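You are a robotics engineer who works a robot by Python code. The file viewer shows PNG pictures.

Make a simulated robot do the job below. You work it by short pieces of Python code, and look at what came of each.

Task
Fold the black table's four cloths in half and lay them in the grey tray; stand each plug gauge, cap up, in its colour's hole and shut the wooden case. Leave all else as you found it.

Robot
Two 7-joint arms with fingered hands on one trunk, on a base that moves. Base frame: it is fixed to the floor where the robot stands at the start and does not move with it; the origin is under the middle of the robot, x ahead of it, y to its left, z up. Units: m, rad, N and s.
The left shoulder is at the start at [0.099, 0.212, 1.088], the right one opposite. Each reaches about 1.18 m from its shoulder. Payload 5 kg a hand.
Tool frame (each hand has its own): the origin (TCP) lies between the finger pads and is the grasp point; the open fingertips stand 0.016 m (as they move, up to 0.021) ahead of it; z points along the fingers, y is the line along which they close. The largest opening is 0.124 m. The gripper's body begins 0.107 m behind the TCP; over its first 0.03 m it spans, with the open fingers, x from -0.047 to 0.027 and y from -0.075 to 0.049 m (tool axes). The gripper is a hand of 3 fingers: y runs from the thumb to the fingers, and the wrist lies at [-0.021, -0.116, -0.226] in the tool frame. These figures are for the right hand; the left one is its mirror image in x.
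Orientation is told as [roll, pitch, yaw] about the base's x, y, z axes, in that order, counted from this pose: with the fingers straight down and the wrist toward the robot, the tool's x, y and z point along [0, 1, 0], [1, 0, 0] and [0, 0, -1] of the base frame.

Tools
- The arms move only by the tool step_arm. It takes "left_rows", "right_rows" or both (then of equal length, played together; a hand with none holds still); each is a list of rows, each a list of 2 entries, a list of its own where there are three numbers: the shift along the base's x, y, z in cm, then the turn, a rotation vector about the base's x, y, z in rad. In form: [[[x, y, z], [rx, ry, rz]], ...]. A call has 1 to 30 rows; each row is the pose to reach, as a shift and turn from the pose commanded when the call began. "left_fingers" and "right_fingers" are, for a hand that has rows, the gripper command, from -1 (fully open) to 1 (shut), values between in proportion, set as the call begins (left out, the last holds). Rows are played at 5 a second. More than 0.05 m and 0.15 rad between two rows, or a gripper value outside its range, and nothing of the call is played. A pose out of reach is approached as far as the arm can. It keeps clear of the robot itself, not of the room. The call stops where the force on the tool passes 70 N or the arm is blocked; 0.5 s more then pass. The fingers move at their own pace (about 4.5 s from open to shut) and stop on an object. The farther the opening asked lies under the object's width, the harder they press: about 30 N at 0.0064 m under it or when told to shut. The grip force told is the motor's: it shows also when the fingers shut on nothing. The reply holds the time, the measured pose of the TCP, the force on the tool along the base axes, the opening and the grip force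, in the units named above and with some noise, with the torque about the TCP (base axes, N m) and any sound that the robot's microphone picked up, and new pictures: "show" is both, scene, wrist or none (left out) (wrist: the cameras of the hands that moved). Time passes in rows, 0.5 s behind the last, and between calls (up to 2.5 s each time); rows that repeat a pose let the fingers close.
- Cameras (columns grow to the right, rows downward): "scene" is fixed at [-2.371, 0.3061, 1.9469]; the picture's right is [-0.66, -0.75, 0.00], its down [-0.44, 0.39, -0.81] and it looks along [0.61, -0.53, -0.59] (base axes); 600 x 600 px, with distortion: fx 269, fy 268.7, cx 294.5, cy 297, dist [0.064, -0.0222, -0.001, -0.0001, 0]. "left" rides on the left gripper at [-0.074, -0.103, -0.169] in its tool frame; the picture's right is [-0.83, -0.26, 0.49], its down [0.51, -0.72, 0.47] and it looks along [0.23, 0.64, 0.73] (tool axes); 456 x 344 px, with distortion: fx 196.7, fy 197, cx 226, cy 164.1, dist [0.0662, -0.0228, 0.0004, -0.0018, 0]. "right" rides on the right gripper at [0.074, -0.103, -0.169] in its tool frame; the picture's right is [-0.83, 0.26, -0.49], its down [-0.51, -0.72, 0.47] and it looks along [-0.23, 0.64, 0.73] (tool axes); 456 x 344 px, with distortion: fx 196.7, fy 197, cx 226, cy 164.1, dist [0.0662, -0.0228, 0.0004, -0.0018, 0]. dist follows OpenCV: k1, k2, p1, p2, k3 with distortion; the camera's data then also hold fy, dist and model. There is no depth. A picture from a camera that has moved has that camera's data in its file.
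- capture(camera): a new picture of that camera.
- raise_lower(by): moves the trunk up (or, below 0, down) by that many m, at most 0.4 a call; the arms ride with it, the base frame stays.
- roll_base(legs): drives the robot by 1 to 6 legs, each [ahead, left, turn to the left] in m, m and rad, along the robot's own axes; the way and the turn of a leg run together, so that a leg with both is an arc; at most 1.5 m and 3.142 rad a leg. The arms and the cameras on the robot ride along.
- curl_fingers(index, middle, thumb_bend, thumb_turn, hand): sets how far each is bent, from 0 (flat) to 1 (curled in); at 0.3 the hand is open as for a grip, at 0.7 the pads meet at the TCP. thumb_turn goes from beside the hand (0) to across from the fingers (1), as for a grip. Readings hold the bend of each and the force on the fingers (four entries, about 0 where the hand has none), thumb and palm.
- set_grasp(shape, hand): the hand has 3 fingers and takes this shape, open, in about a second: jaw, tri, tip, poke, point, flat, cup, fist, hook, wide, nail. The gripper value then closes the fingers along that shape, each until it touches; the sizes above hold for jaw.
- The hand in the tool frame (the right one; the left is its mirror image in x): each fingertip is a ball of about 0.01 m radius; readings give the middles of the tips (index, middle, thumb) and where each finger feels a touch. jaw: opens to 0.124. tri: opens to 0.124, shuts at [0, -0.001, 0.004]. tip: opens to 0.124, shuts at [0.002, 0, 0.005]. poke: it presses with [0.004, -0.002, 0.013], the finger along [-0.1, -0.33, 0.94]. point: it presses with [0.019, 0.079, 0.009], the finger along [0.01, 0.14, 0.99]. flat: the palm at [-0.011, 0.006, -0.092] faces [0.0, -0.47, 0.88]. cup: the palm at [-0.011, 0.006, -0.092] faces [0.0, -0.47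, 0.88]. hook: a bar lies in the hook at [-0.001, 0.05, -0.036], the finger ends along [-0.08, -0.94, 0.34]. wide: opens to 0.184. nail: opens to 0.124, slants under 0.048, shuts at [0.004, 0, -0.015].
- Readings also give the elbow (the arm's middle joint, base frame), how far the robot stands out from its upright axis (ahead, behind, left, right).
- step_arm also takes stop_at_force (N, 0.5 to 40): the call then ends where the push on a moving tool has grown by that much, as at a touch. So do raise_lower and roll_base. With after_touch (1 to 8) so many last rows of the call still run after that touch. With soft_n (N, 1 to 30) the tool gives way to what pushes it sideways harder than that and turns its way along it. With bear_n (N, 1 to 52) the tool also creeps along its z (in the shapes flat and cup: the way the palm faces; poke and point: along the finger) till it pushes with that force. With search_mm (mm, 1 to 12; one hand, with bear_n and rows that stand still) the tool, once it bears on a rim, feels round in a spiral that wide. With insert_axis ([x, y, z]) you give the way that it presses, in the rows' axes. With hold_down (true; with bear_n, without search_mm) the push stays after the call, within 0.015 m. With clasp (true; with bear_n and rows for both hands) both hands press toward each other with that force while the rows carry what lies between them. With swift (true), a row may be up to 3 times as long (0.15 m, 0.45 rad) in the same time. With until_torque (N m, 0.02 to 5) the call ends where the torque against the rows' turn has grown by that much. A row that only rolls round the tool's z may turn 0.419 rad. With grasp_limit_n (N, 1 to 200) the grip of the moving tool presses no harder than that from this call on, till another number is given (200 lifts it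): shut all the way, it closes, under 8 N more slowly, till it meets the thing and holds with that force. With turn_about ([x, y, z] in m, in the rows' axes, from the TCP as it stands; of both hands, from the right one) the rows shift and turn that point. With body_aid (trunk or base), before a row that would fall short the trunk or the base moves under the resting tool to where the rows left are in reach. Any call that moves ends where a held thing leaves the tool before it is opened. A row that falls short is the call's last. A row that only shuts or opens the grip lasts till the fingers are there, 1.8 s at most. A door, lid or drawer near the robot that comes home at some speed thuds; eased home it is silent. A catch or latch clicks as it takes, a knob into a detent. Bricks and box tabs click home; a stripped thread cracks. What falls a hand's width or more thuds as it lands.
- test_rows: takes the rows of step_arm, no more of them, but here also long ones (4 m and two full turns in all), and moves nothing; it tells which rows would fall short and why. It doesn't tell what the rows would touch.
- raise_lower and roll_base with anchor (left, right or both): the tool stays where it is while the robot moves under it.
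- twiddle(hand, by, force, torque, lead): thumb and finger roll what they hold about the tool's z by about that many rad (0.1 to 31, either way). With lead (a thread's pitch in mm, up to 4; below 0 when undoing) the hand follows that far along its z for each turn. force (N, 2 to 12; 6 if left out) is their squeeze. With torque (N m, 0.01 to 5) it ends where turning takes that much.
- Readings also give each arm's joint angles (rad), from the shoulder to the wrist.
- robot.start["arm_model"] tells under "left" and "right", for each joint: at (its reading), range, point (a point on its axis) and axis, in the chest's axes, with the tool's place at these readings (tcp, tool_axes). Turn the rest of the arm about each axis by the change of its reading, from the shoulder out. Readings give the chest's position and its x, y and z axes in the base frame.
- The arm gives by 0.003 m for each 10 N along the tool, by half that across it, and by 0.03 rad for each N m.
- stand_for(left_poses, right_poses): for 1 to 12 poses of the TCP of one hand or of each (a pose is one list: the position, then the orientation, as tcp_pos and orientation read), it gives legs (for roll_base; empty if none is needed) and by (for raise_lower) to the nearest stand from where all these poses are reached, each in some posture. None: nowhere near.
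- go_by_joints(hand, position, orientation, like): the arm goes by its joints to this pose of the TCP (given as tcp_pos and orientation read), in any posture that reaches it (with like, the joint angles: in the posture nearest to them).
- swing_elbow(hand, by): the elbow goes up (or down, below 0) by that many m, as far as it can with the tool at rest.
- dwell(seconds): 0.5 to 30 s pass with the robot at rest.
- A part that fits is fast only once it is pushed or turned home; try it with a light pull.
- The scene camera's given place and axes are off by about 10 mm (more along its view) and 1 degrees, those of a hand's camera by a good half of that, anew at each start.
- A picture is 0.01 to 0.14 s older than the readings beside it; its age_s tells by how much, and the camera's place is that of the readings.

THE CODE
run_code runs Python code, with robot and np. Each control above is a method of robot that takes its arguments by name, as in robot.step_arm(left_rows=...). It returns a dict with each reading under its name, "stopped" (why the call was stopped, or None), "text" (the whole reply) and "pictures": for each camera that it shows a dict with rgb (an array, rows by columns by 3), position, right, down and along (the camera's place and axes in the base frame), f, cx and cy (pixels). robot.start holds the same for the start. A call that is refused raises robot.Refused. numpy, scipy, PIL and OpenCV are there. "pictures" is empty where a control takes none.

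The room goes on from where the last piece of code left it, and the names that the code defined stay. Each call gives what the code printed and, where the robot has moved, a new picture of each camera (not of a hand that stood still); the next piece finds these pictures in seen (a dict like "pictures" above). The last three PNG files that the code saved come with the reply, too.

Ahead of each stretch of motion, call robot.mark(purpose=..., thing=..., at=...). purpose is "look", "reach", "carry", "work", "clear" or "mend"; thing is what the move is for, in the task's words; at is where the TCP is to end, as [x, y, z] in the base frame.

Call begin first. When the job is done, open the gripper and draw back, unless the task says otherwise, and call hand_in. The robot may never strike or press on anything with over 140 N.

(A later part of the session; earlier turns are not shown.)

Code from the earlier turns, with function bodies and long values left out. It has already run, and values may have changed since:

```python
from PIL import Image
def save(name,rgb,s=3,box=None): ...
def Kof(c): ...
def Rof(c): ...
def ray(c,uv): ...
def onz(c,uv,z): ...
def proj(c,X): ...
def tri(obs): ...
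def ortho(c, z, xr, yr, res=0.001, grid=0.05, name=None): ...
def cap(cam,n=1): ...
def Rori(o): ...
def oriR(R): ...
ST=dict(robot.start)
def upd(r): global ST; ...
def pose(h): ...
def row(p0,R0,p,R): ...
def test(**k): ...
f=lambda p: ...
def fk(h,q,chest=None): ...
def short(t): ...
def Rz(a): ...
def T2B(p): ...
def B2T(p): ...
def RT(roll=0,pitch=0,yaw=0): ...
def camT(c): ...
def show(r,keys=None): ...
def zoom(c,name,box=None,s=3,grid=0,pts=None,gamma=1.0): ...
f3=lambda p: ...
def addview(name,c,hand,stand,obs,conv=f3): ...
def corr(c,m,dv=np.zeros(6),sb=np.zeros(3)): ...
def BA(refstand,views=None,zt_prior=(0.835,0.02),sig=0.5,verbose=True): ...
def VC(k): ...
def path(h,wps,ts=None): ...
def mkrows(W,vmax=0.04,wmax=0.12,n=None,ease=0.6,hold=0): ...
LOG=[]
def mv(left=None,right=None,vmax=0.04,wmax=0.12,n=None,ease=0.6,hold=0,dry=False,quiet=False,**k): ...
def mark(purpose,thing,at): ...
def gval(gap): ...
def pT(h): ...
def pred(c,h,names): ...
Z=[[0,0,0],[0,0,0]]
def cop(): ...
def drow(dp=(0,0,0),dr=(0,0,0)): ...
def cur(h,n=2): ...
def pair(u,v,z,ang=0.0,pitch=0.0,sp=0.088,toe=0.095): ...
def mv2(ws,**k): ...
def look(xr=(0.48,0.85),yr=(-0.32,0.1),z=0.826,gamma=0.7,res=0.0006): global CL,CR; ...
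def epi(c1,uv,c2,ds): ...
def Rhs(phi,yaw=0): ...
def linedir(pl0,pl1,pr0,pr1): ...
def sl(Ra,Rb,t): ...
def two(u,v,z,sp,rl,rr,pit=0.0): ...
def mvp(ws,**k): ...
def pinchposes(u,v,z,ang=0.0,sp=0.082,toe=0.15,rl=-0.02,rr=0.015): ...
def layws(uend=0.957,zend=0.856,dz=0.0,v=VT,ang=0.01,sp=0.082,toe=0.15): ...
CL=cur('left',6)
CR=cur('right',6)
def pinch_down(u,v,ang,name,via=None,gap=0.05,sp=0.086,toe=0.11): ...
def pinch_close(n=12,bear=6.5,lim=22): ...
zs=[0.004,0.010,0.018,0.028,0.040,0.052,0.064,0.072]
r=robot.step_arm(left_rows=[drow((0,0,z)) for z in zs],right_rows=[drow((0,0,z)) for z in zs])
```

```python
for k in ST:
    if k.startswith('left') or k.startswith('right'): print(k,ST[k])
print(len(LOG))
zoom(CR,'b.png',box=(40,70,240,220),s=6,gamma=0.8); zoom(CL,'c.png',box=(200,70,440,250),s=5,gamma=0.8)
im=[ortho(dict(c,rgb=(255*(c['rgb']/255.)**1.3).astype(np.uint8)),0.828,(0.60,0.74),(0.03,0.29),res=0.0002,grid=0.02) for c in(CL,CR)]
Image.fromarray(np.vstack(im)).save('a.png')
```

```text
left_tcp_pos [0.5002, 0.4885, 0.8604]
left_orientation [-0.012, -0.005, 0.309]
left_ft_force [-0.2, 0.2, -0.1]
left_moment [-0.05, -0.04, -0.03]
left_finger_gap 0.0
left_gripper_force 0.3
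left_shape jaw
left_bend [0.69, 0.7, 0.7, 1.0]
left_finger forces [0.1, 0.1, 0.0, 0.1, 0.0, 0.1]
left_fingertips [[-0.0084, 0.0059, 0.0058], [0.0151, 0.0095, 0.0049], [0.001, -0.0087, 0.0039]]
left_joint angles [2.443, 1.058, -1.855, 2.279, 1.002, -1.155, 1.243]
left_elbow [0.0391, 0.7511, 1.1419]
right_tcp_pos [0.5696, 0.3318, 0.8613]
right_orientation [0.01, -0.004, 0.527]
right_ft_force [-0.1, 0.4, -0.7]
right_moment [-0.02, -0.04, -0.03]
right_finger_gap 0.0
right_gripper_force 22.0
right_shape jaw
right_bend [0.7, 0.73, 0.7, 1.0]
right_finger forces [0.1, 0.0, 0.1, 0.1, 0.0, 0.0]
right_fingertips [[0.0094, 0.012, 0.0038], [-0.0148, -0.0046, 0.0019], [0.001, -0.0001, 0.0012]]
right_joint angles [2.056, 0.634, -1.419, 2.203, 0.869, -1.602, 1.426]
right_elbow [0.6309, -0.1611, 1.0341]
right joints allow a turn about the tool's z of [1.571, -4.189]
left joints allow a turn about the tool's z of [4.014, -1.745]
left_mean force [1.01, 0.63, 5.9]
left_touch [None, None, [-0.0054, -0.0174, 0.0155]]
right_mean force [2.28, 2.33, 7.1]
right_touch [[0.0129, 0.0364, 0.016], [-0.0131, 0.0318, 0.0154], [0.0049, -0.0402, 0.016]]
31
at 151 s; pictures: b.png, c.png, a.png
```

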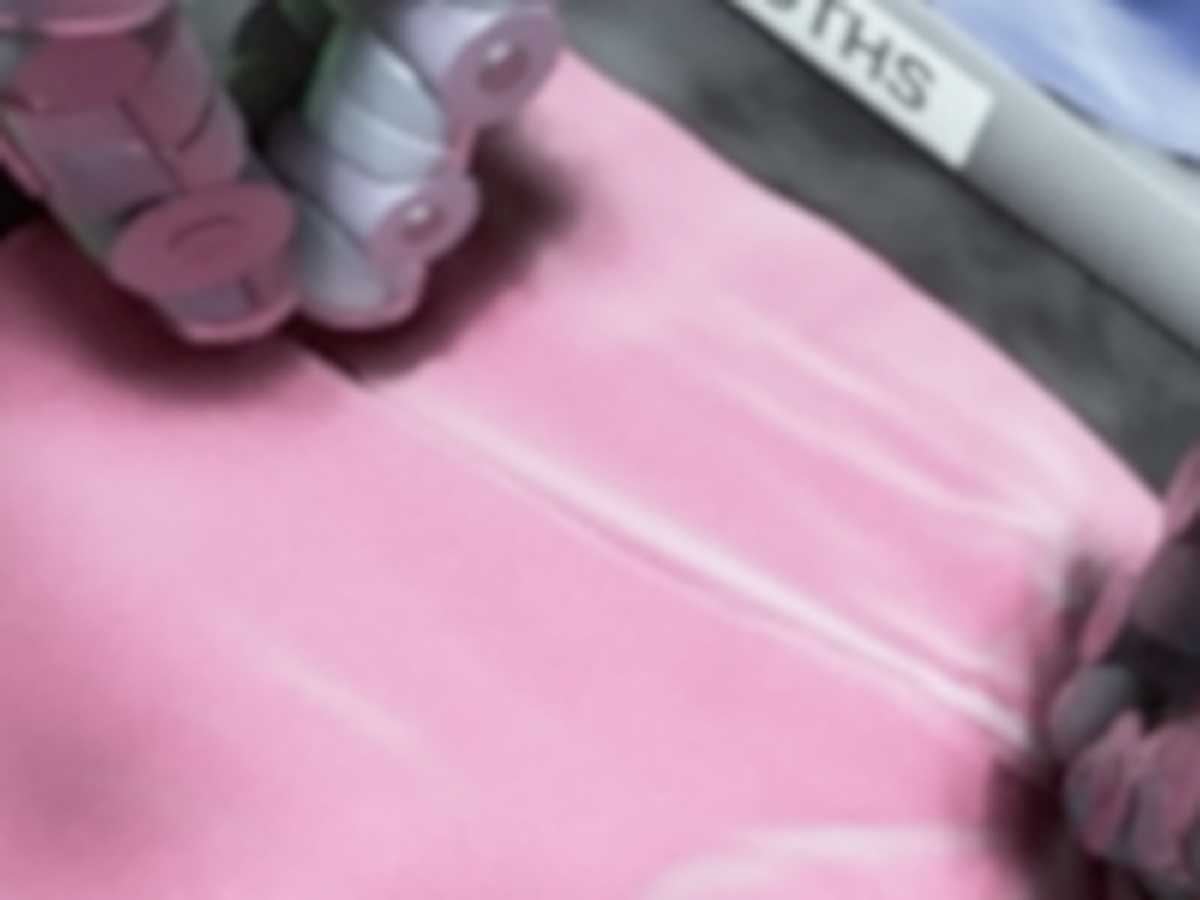

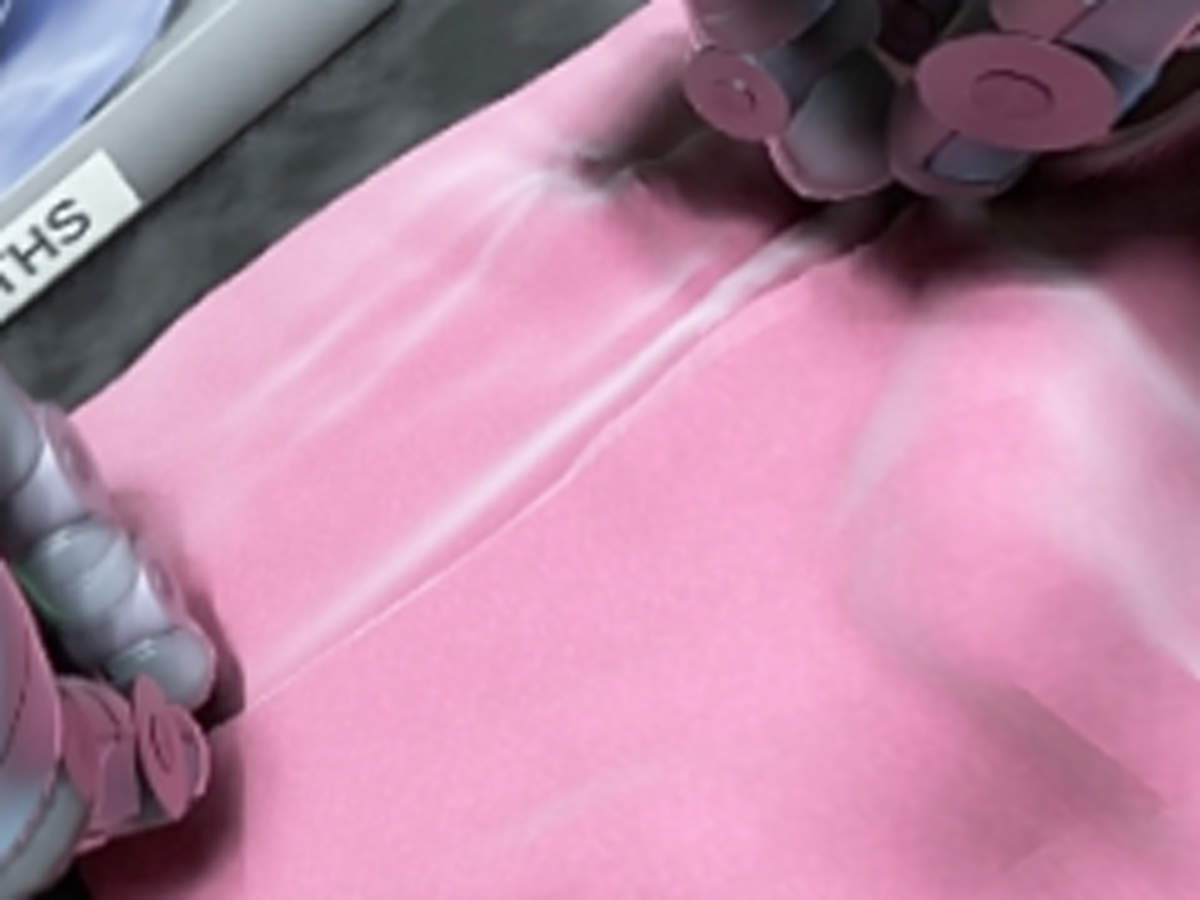

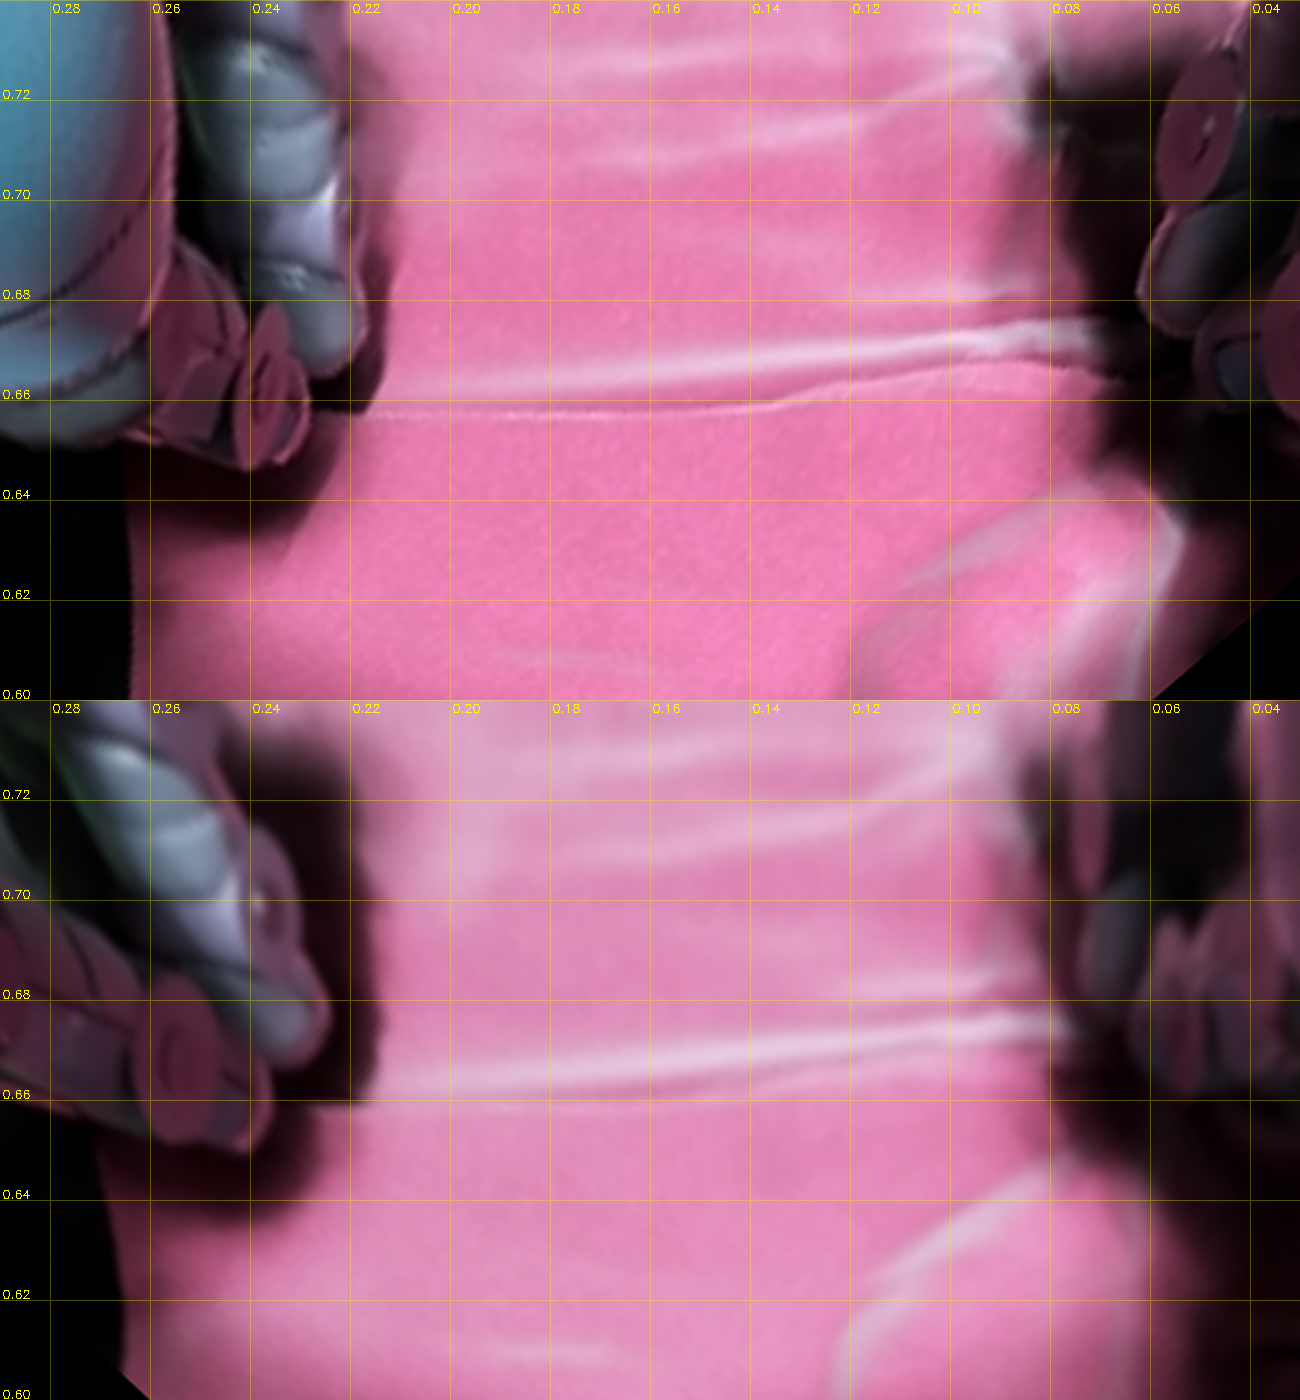

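```python
mark('mend','pink cloth: pinch the midline again with the left hand',(0.659,0.2313,0.84))
p=pT('left'); R=RT(-0.012,0,-0.127)
# open above the cloth first while sinking a little
rows=[drow((0,0,0))]
r=robot.step_arm(left_rows=[drow((-0.0002*i,0,-0.0008*i)) for i in range(1,9)],left_fingers=gval(0.05)); show(r)
print(ST['left_fingertips'])
r=mv(left=[((0.659,0.2313,0.845),R)],n=2,quiet=True)
r=robot.step_arm(left_rows=[Z]*5,bear_n=7); show(r); cop()
print(ST['left_fingertips'])
look(xr=(0.48,0.85),yr=(-0.05,0.35))
```

```text
t 154.1 stopped: None
left T [0.6574 0.2312 0.8543] ori [-0.012 -0.005 -0.127] F [-0.   0.1  0.1] gap 0.049 grip 0.1 ff [0.0, 0.0, 0.0, 0.1, 0.1, 0.1] elbow [0.35 0.66 1.14]
right T [0.6564 0.0601 0.8613] ori [ 0.01  -0.004  0.091] F [ 0.   0.3 -0.5] gap 0.0018 grip 0.0 ff [0.1, 0.0, 0.1, 0.1, 0.0, 0.0] elbow [ 0.5  -0.41  1.03]
base T [-0.003  0.048] 0.0087
  > left joints allow a turn about the tool's z of: [4.014, -1.745]
[[-0.0087, 0.035, 0.0052], [0.0157, 0.0339, 0.0054], [0.0003, -0.0357, 0.0039]]
t 156.5 stopped: None
left T [0.6602 0.231  0.8397] ori [-0.01  -0.005 -0.127] F [-0.6  0.7  7.3] gap 0.051 grip 0.0 ff [0.2, 0.0, 0.1, 0.1, 0.0, 0.1] elbow [0.36 0.66 1.13]
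right T [0.6559 0.06   0.8615] ori [ 0.01  -0.004  0.091] F [ 0.2  0.4 -0.4] gap 0.0 grip 3.0 ff [0.0, 0.0, 0.0, 0.0, 0.0, 0.0] elbow [ 0.5  -0.41  1.03]
base T [-0.003  0.048] 0.0087
  > left joints allow a turn about the tool's z of: [4.014, -0.873]
left [-0.65  0.74  7.3 ] cop u,v -0.008 0.007 [None, None, [-0.0054, -0.0174, 0.0155]]
right [ 0.17  0.36 -0.4 ] cop u,v -0.026 0.122 [[0.0129, 0.0364, 0.016], [-0.0131, 0.0318, 0.0154], [0.0049, -0.0402, 0.016]]
[[-0.0087, 0.035, 0.0052], [0.0166, 0.0338, 0.0037], [0.0003, -0.0357, 0.0039]]
at 157 s; pictures: scene, left, a.png, b.png, c.png
```

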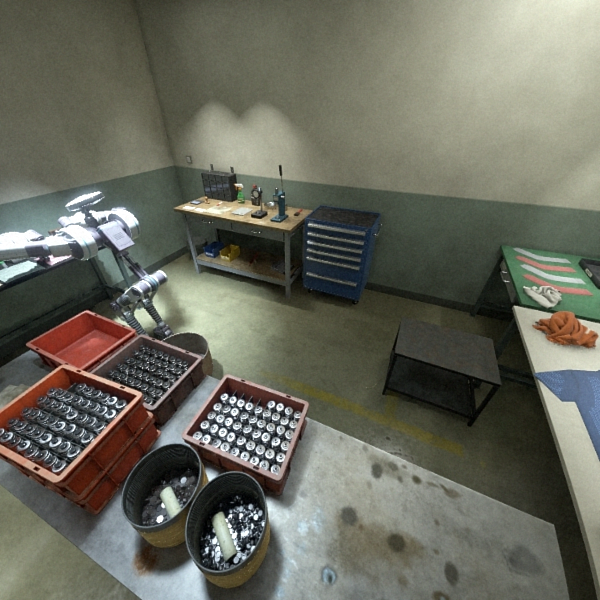

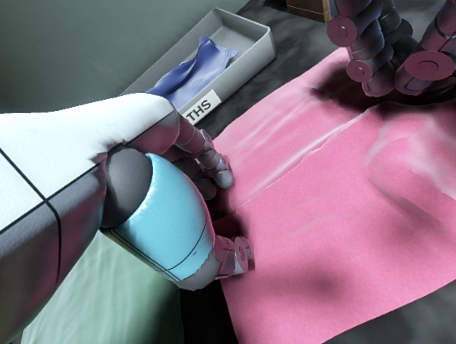

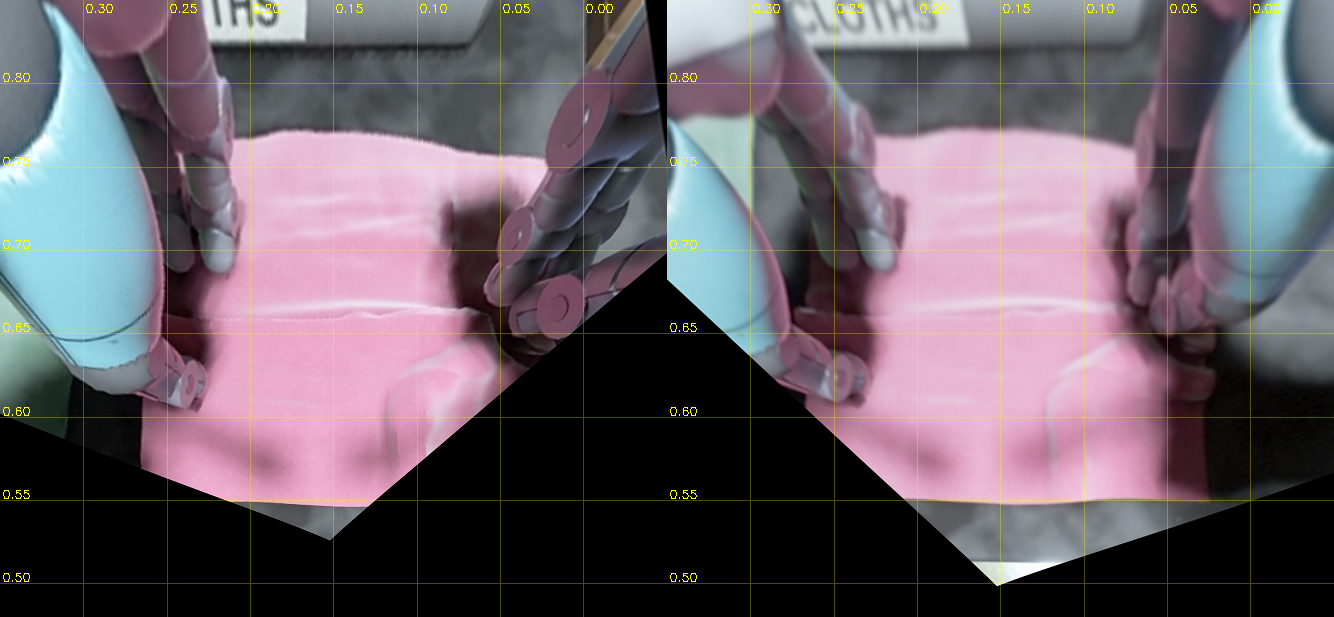

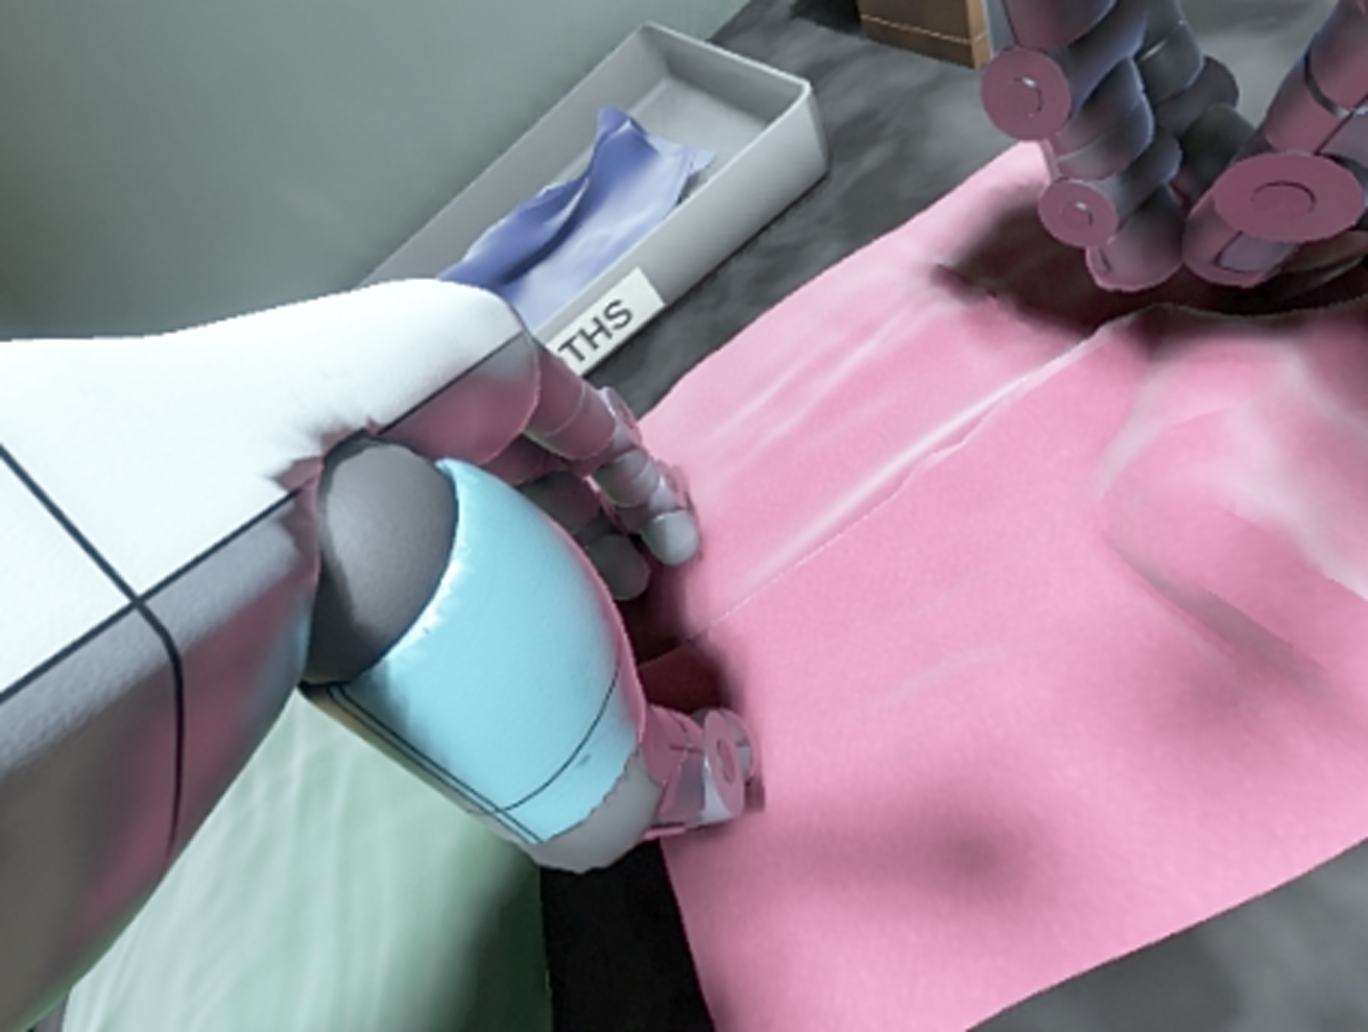

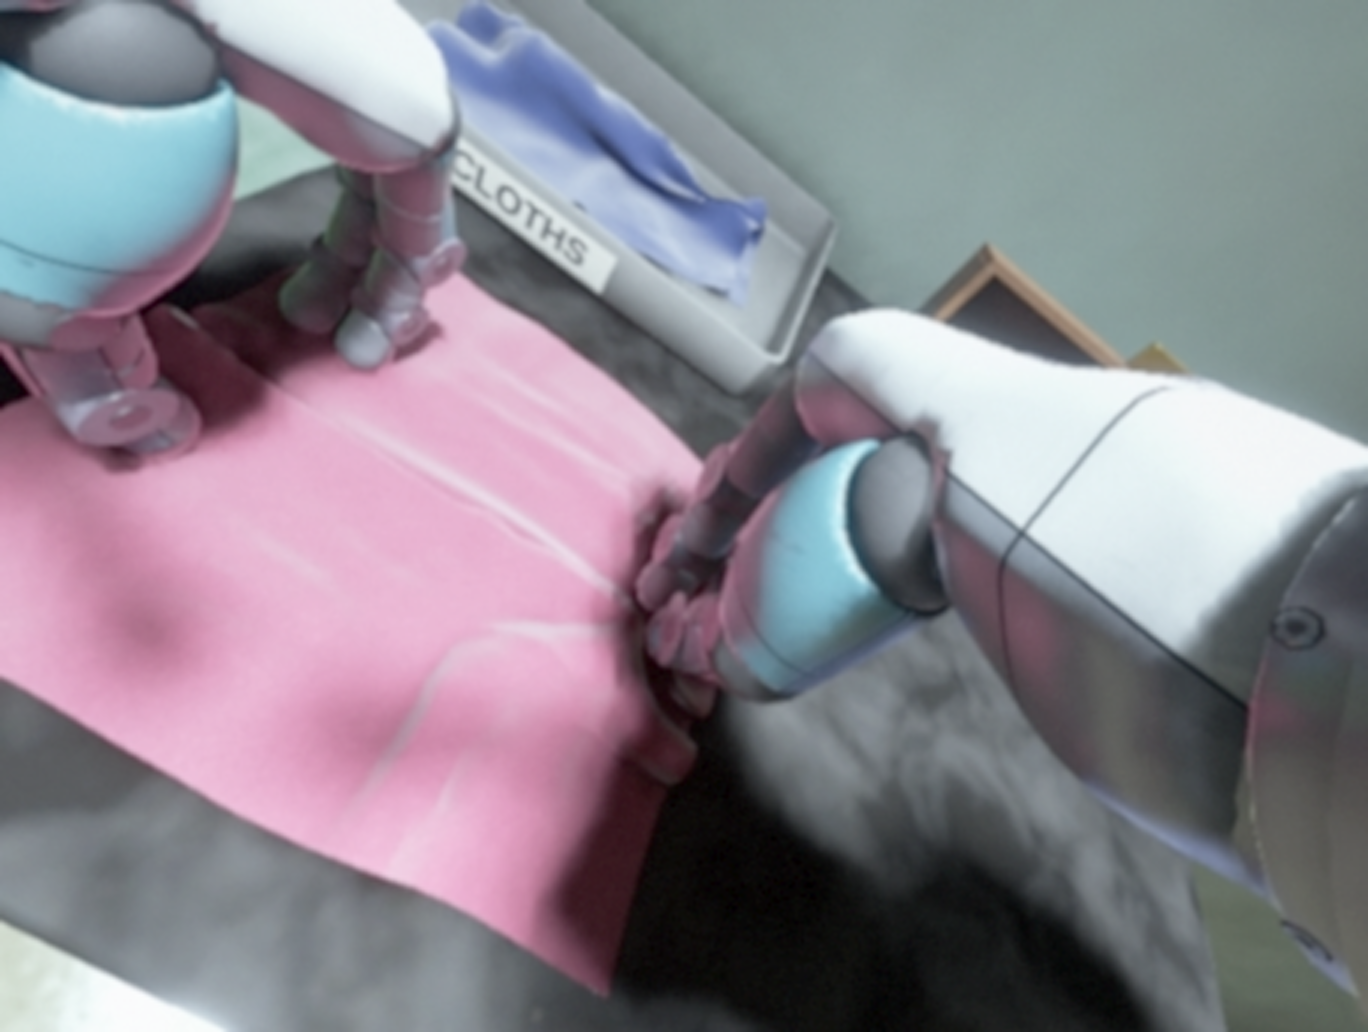

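```python
mark('mend','pink cloth: pinch the midline again with the right hand',(0.657,0.062,0.838))
R=RT(0.006,0,0.091)
r=robot.step_arm(right_rows=[drow((0,0.0002*i,-0.001*i)) for i in range(1,9)],right_fingers=gval(0.052)); upd(r)
r=mv(right=[((0.656,0.062,0.843),R)],n=2,quiet=True)
r=robot.step_arm(right_rows=[Z]*5,left_rows=[Z]*5,bear_n=7.5); show(r); cop()
print(ST['left_fingertips'],ST['right_fingertips'])
look(xr=(0.48,0.85),yr=(-0.05,0.35))
```

```text
t 161.5 stopped: None
left T [0.6593 0.2309 0.8399] ori [-0.007 -0.009 -0.126] F [-0.5  1.7  7.1] gap 0.0506 grip 0.1 ff [0.0, 0.0, 0.1, 0.0, 0.0, 0.1] elbow [0.36 0.66 1.13]
right T [0.6564 0.0619 0.8377] ori [ 0.009 -0.007  0.091] F [ 0.  -0.4  9. ] gap 0.052 grip 0.1 ff [0.1, 0.1, 0.1, 0.1, 2.6, 0.0] elbow [ 0.5  -0.41  1.02]
base T [-0.003  0.048] 0.0087
  > left joints allow a turn about the tool's z of: [4.014, -1.745]
  > right joints allow a turn about the tool's z of: [1.571, -4.363]
left [-0.54  1.69  7.1 ] cop u,v 0.006 0.006 [None, None, [-0.0054, -0.0174, 0.0155]]
right [ 0.01 -0.45  9.  ] cop u,v 0.01 -0.012 [None, None, [0.004, -0.043, 0.0166]]
[[-0.0087, 0.035, 0.0052], [0.0162, 0.0351, 0.0045], [0.0002, -0.0352, 0.004]] [[0.0087, 0.0348, 0.0046], [-0.016, 0.0349, 0.0047], [-0.0014, -0.0376, 0.0041]]
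at 162 s; pictures: scene, right, a.png, b.png, c.png
```

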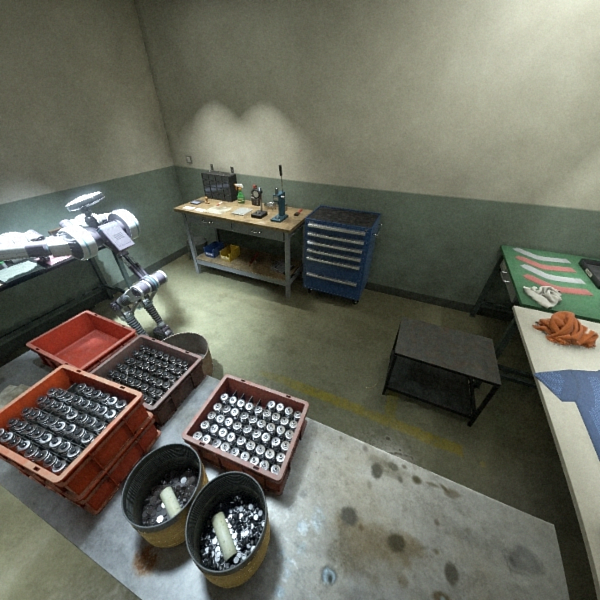

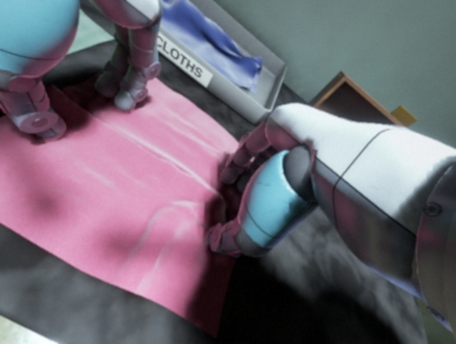

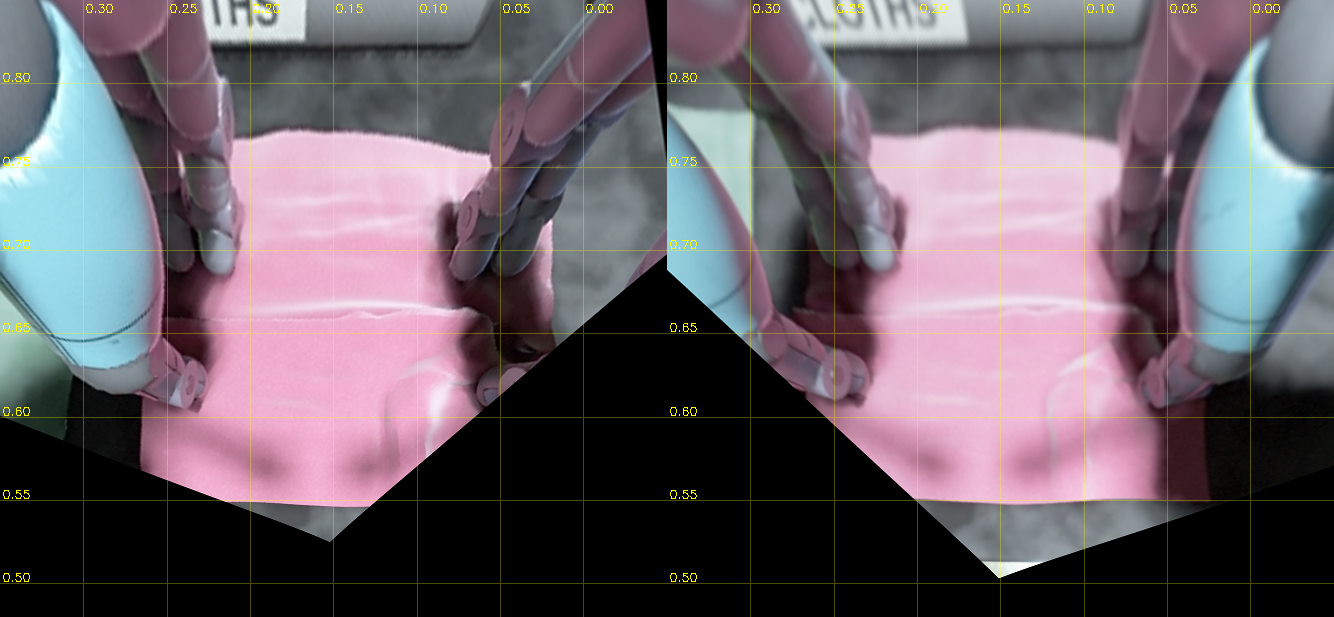

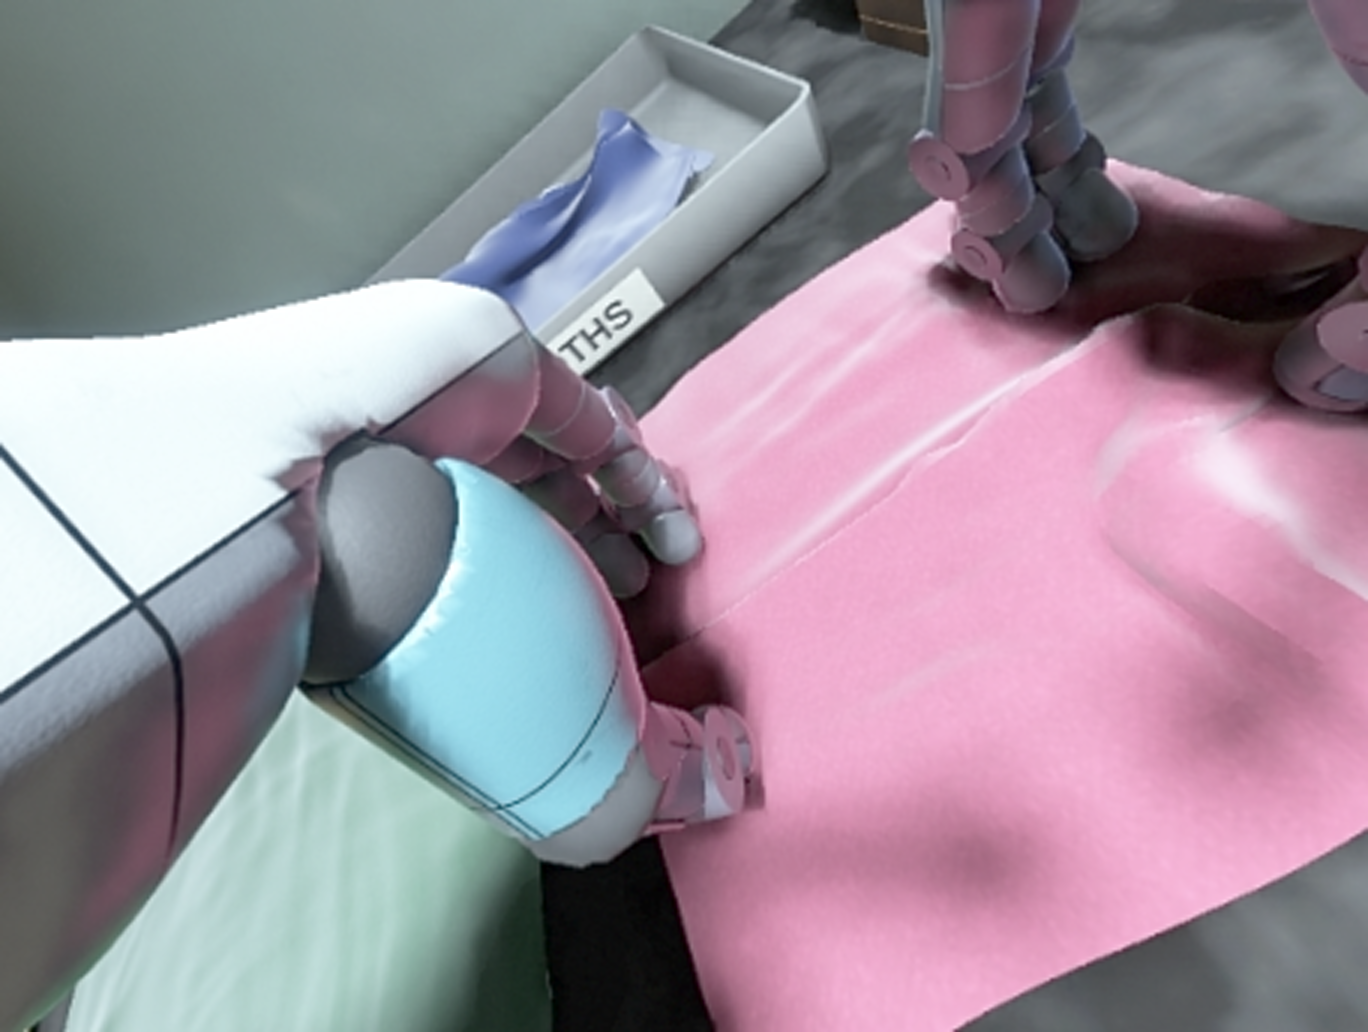

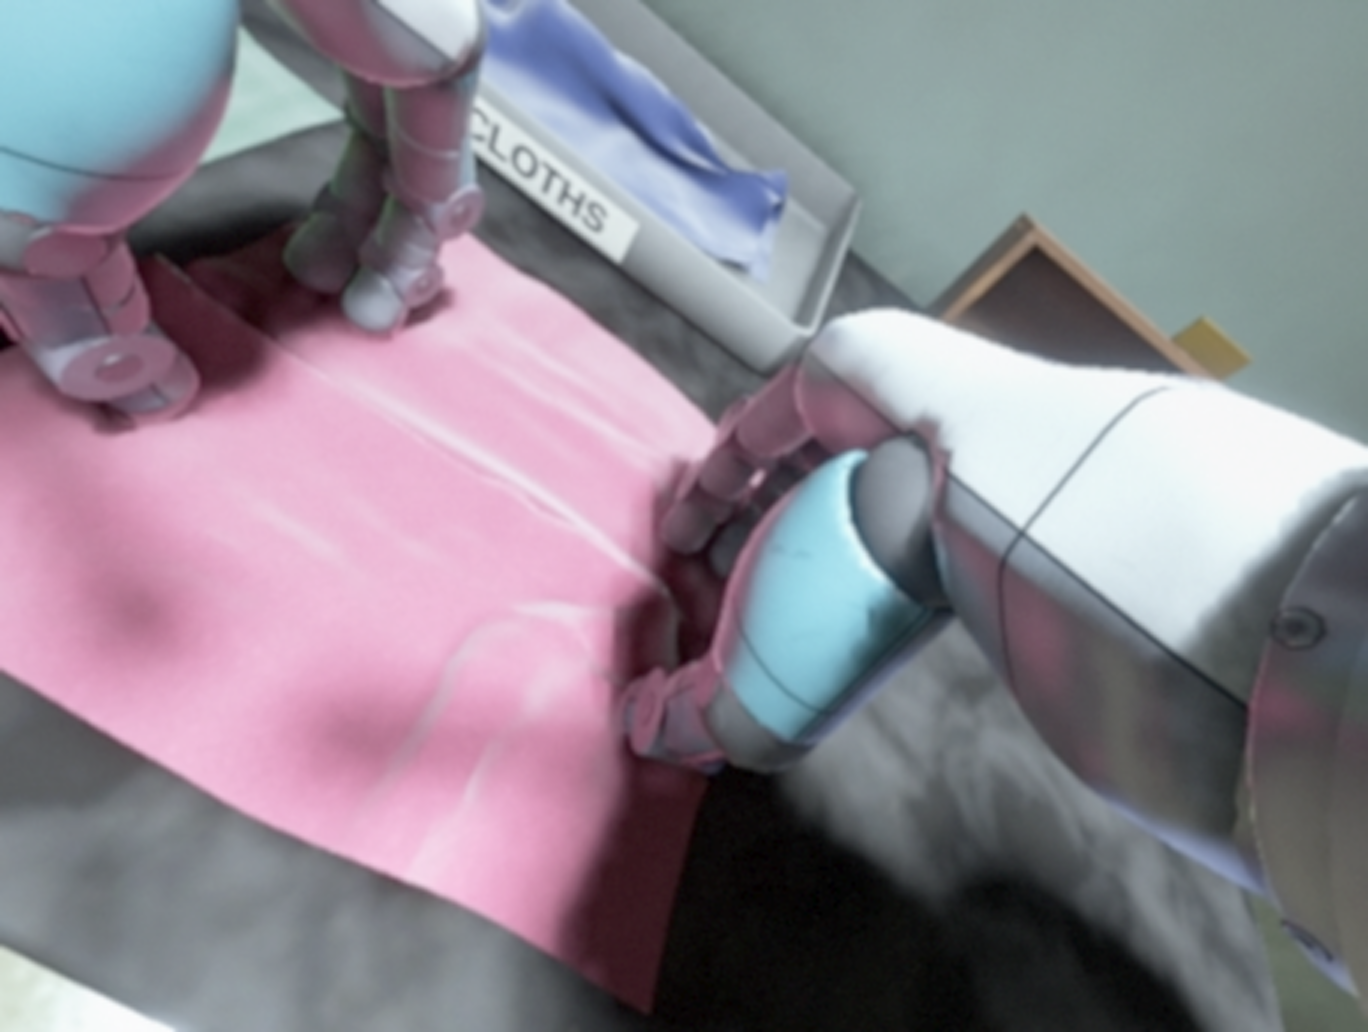

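```python
mark('work','pink cloth: pinch up the midline',(0.659,0.2313,0.838))
pinch_close(n=10,bear=6.5,lim=24)
look(xr=(0.48,0.85),yr=(-0.05,0.35))
```

```text
t 164.0 stopped: None
left T [0.6595 0.231  0.8375] ori [-0.011 -0.004 -0.127] F [0.5 0.1 3. ] gap 0.0197 grip 24.3 ff [0.1, 0.1, 0.0, 0.1, 0.1, 0.1] elbow [0.36 0.66 1.13]
right T [0.6547 0.0619 0.8383] ori [0.009 0.    0.093] F [-3.   0.1  5.1] gap 0.0197 grip 0.1 ff [0.1, 0.1, 0.0, 0.0, 5.1, 0.0] elbow [ 0.5  -0.41  1.02]
base T [-0.003  0.048] 0.0087
  > left joints allow a turn about the tool's z of: [4.014, -1.745]
  > right joints allow a turn about the tool's z of: [1.571, -4.363]
left [0.49 0.1  3.  ] cop u,v 0.015 0.0 [None, None, [-0.0054, -0.0174, 0.0155]]
right [-2.95  0.05  5.1 ] cop u,v -0.034 0.001 [None, None, [0.0033, -0.0269, 0.0169]]
[[-0.0092, 0.0121, 0.0025], [0.016, 0.0235, 0.0034], [-0.0003, 0.0013, -0.0038]] [[0.0092, 0.0064, 0.0045], [-0.016, 0.0349, 0.0047], [0.0001, -0.023, 0.0036]]
at 164 s; pictures: scene, right, left, a.png, b.png, c.png
```

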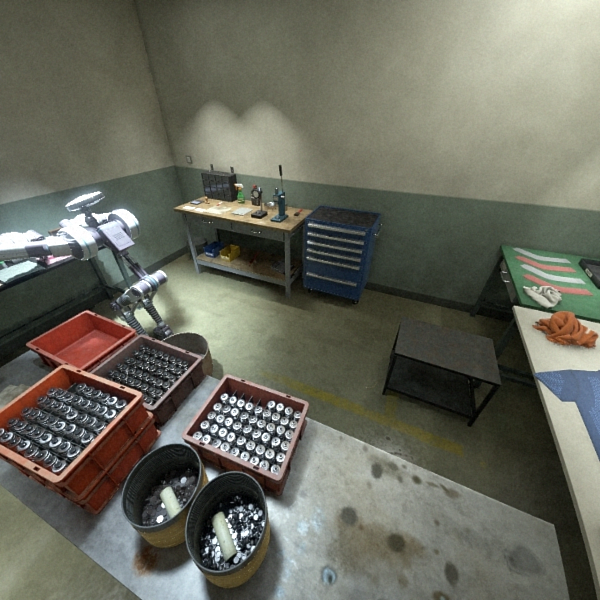

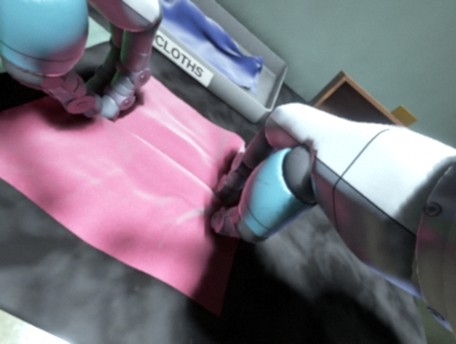

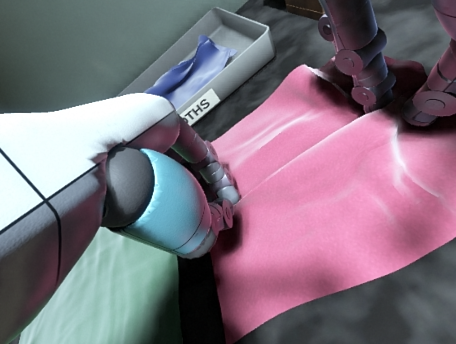

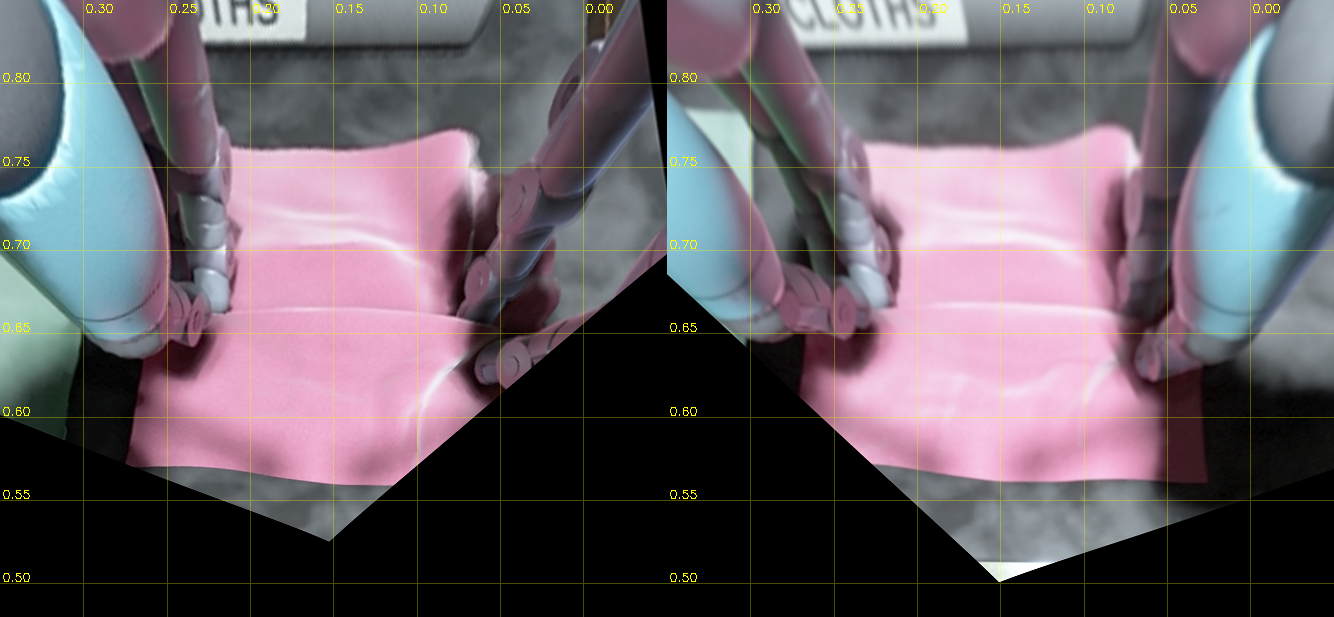

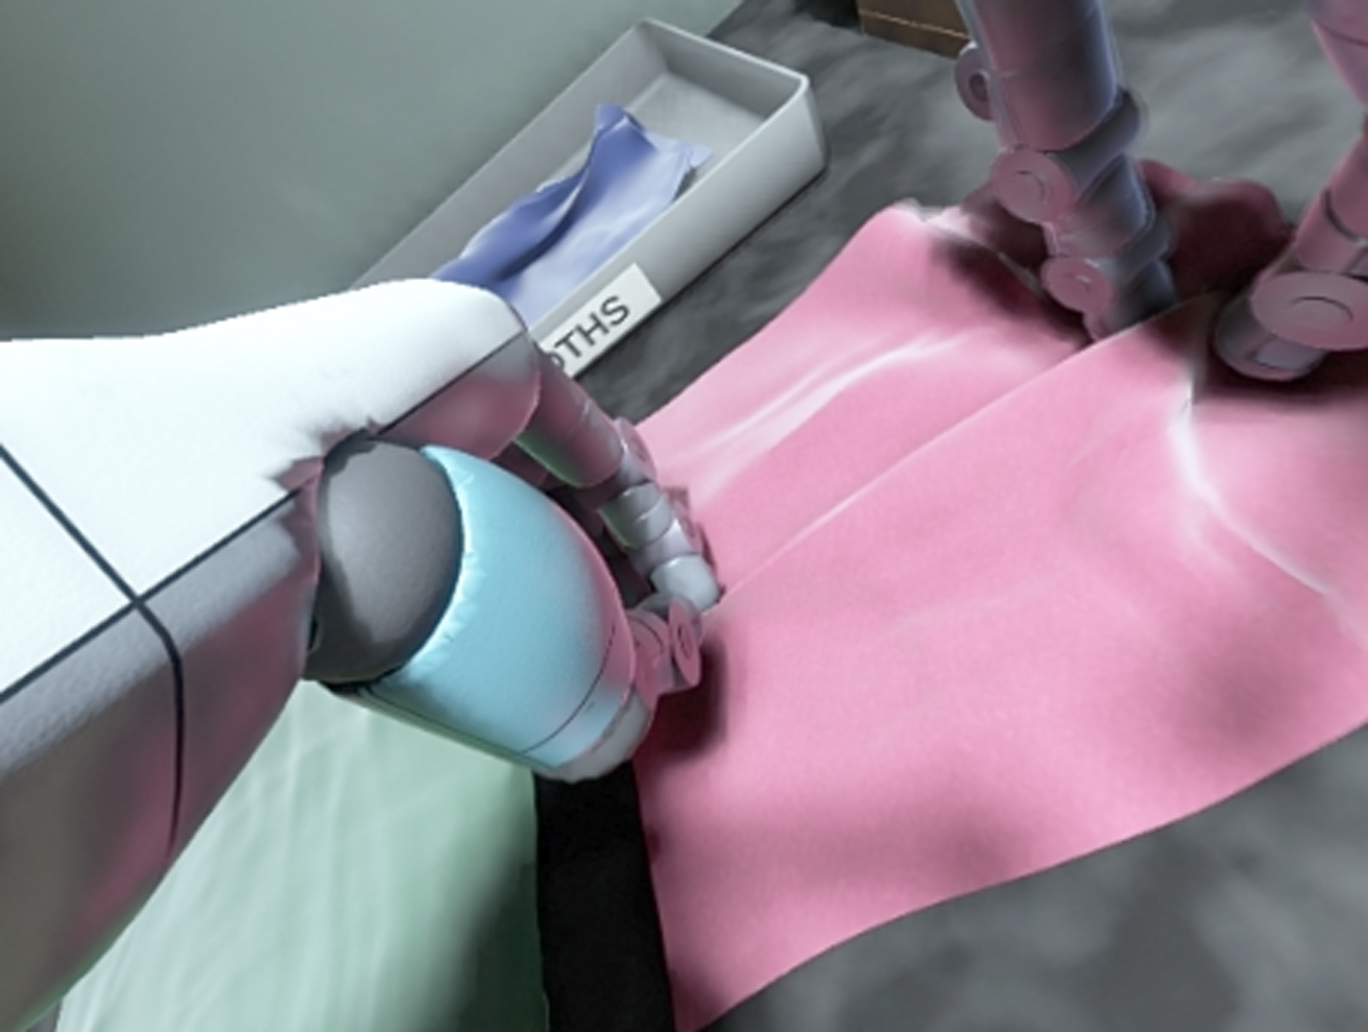

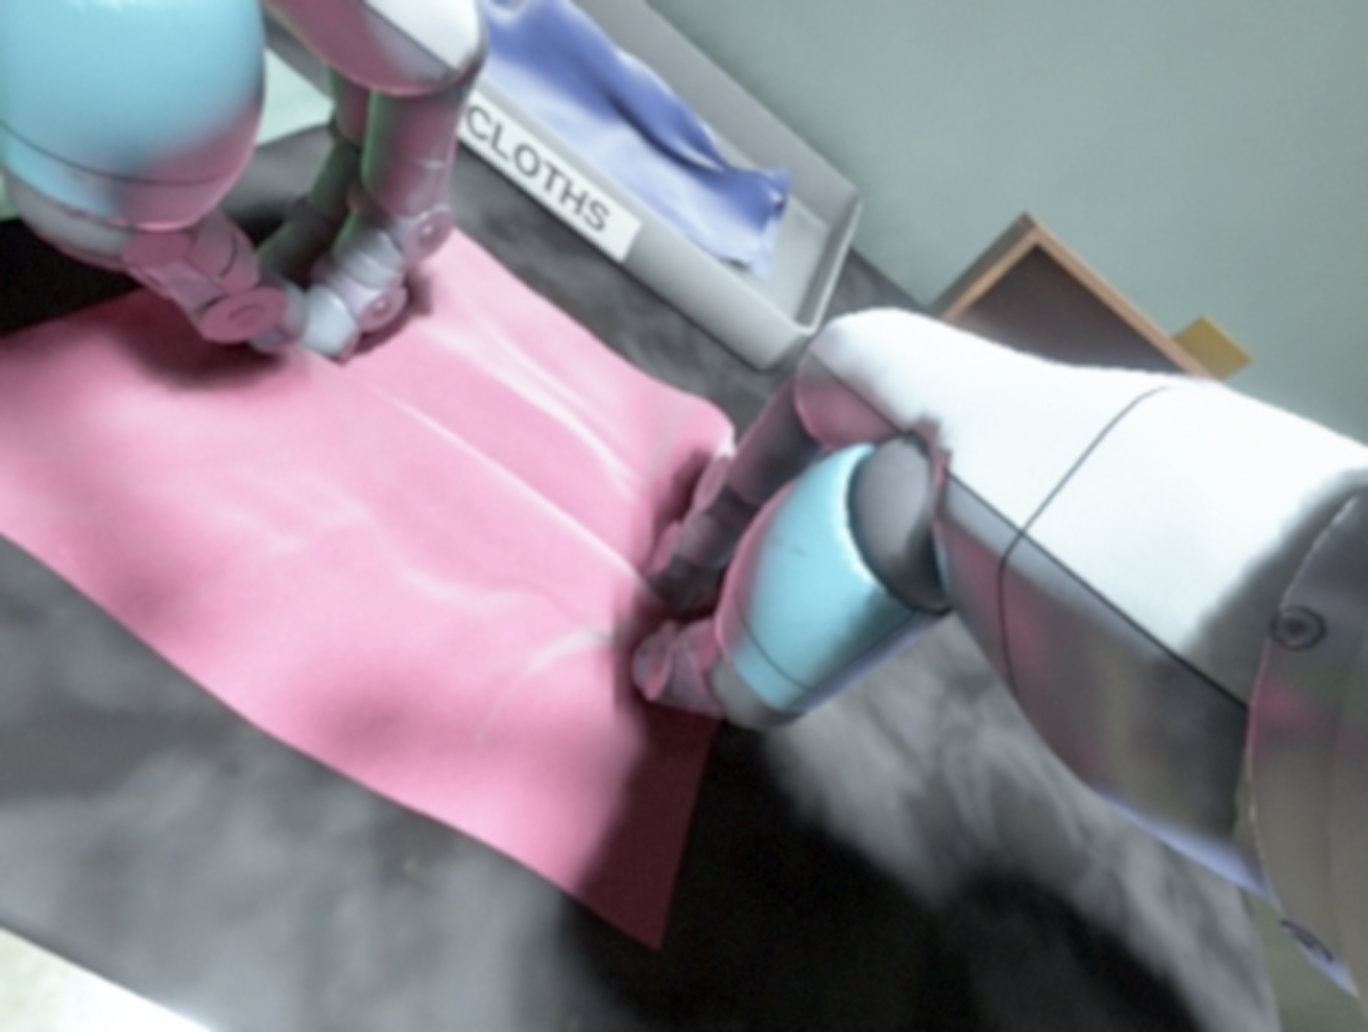

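```python
rows=[drow((0,0,0),(0,0,0))]*4
r=robot.step_arm(right_rows=rows,bear_n=4.5,right_fingers=1); show(r); cop()
print(ST['left_fingertips'],ST['right_fingertips'],ST['left_bend'],ST['right_bend'])
look(xr=(0.48,0.85),yr=(-0.05,0.35))
```

```text
t 167.3 stopped: None
left T [0.6589 0.2301 0.839 ] ori [-0.014 -0.007 -0.127] F [-0.2 -2.1  6. ] gap 0.0074 grip 24.4 ff [0.1, 0.0, 0.1, 0.0, 0.0, 0.0] elbow [0.36 0.66 1.13]
right T [0.6565 0.0627 0.8364] ori [ 0.009 -0.008  0.091] F [0.3 3.8 4.4] gap 0.0029 grip 23.9 ff [0.0, 0.0, 0.1, 0.0, 0.1, 0.0] elbow [ 0.5  -0.41  1.02]
base T [-0.003  0.048] 0.0087
  > right joints allow a turn about the tool's z of: [1.571, -4.363]
left [-0.21 -2.11  6.  ] cop u,v 0.0 -0.011 [None, None, [-0.0054, -0.0174, 0.0155]]
right [0.34 3.81 4.4 ] cop u,v -0.002 -0.019 [None, None, [0.0033, -0.0269, 0.0169]]
[[-0.0082, 0.0111, 0.0044], [0.015, 0.0166, 0.0011], [0.0023, 0.0027, -0.0019]] [[0.0067, -0.0021, 0.0026], [-0.0159, 0.0267, 0.0029], [-0.0089, 0.0082, -0.0026]] [0.7, 0.68, 0.75, 1.0] [0.72, 0.6, 0.7, 1.0]
at 167 s; pictures: scene, right, left, a.png, b.png, c.png
```

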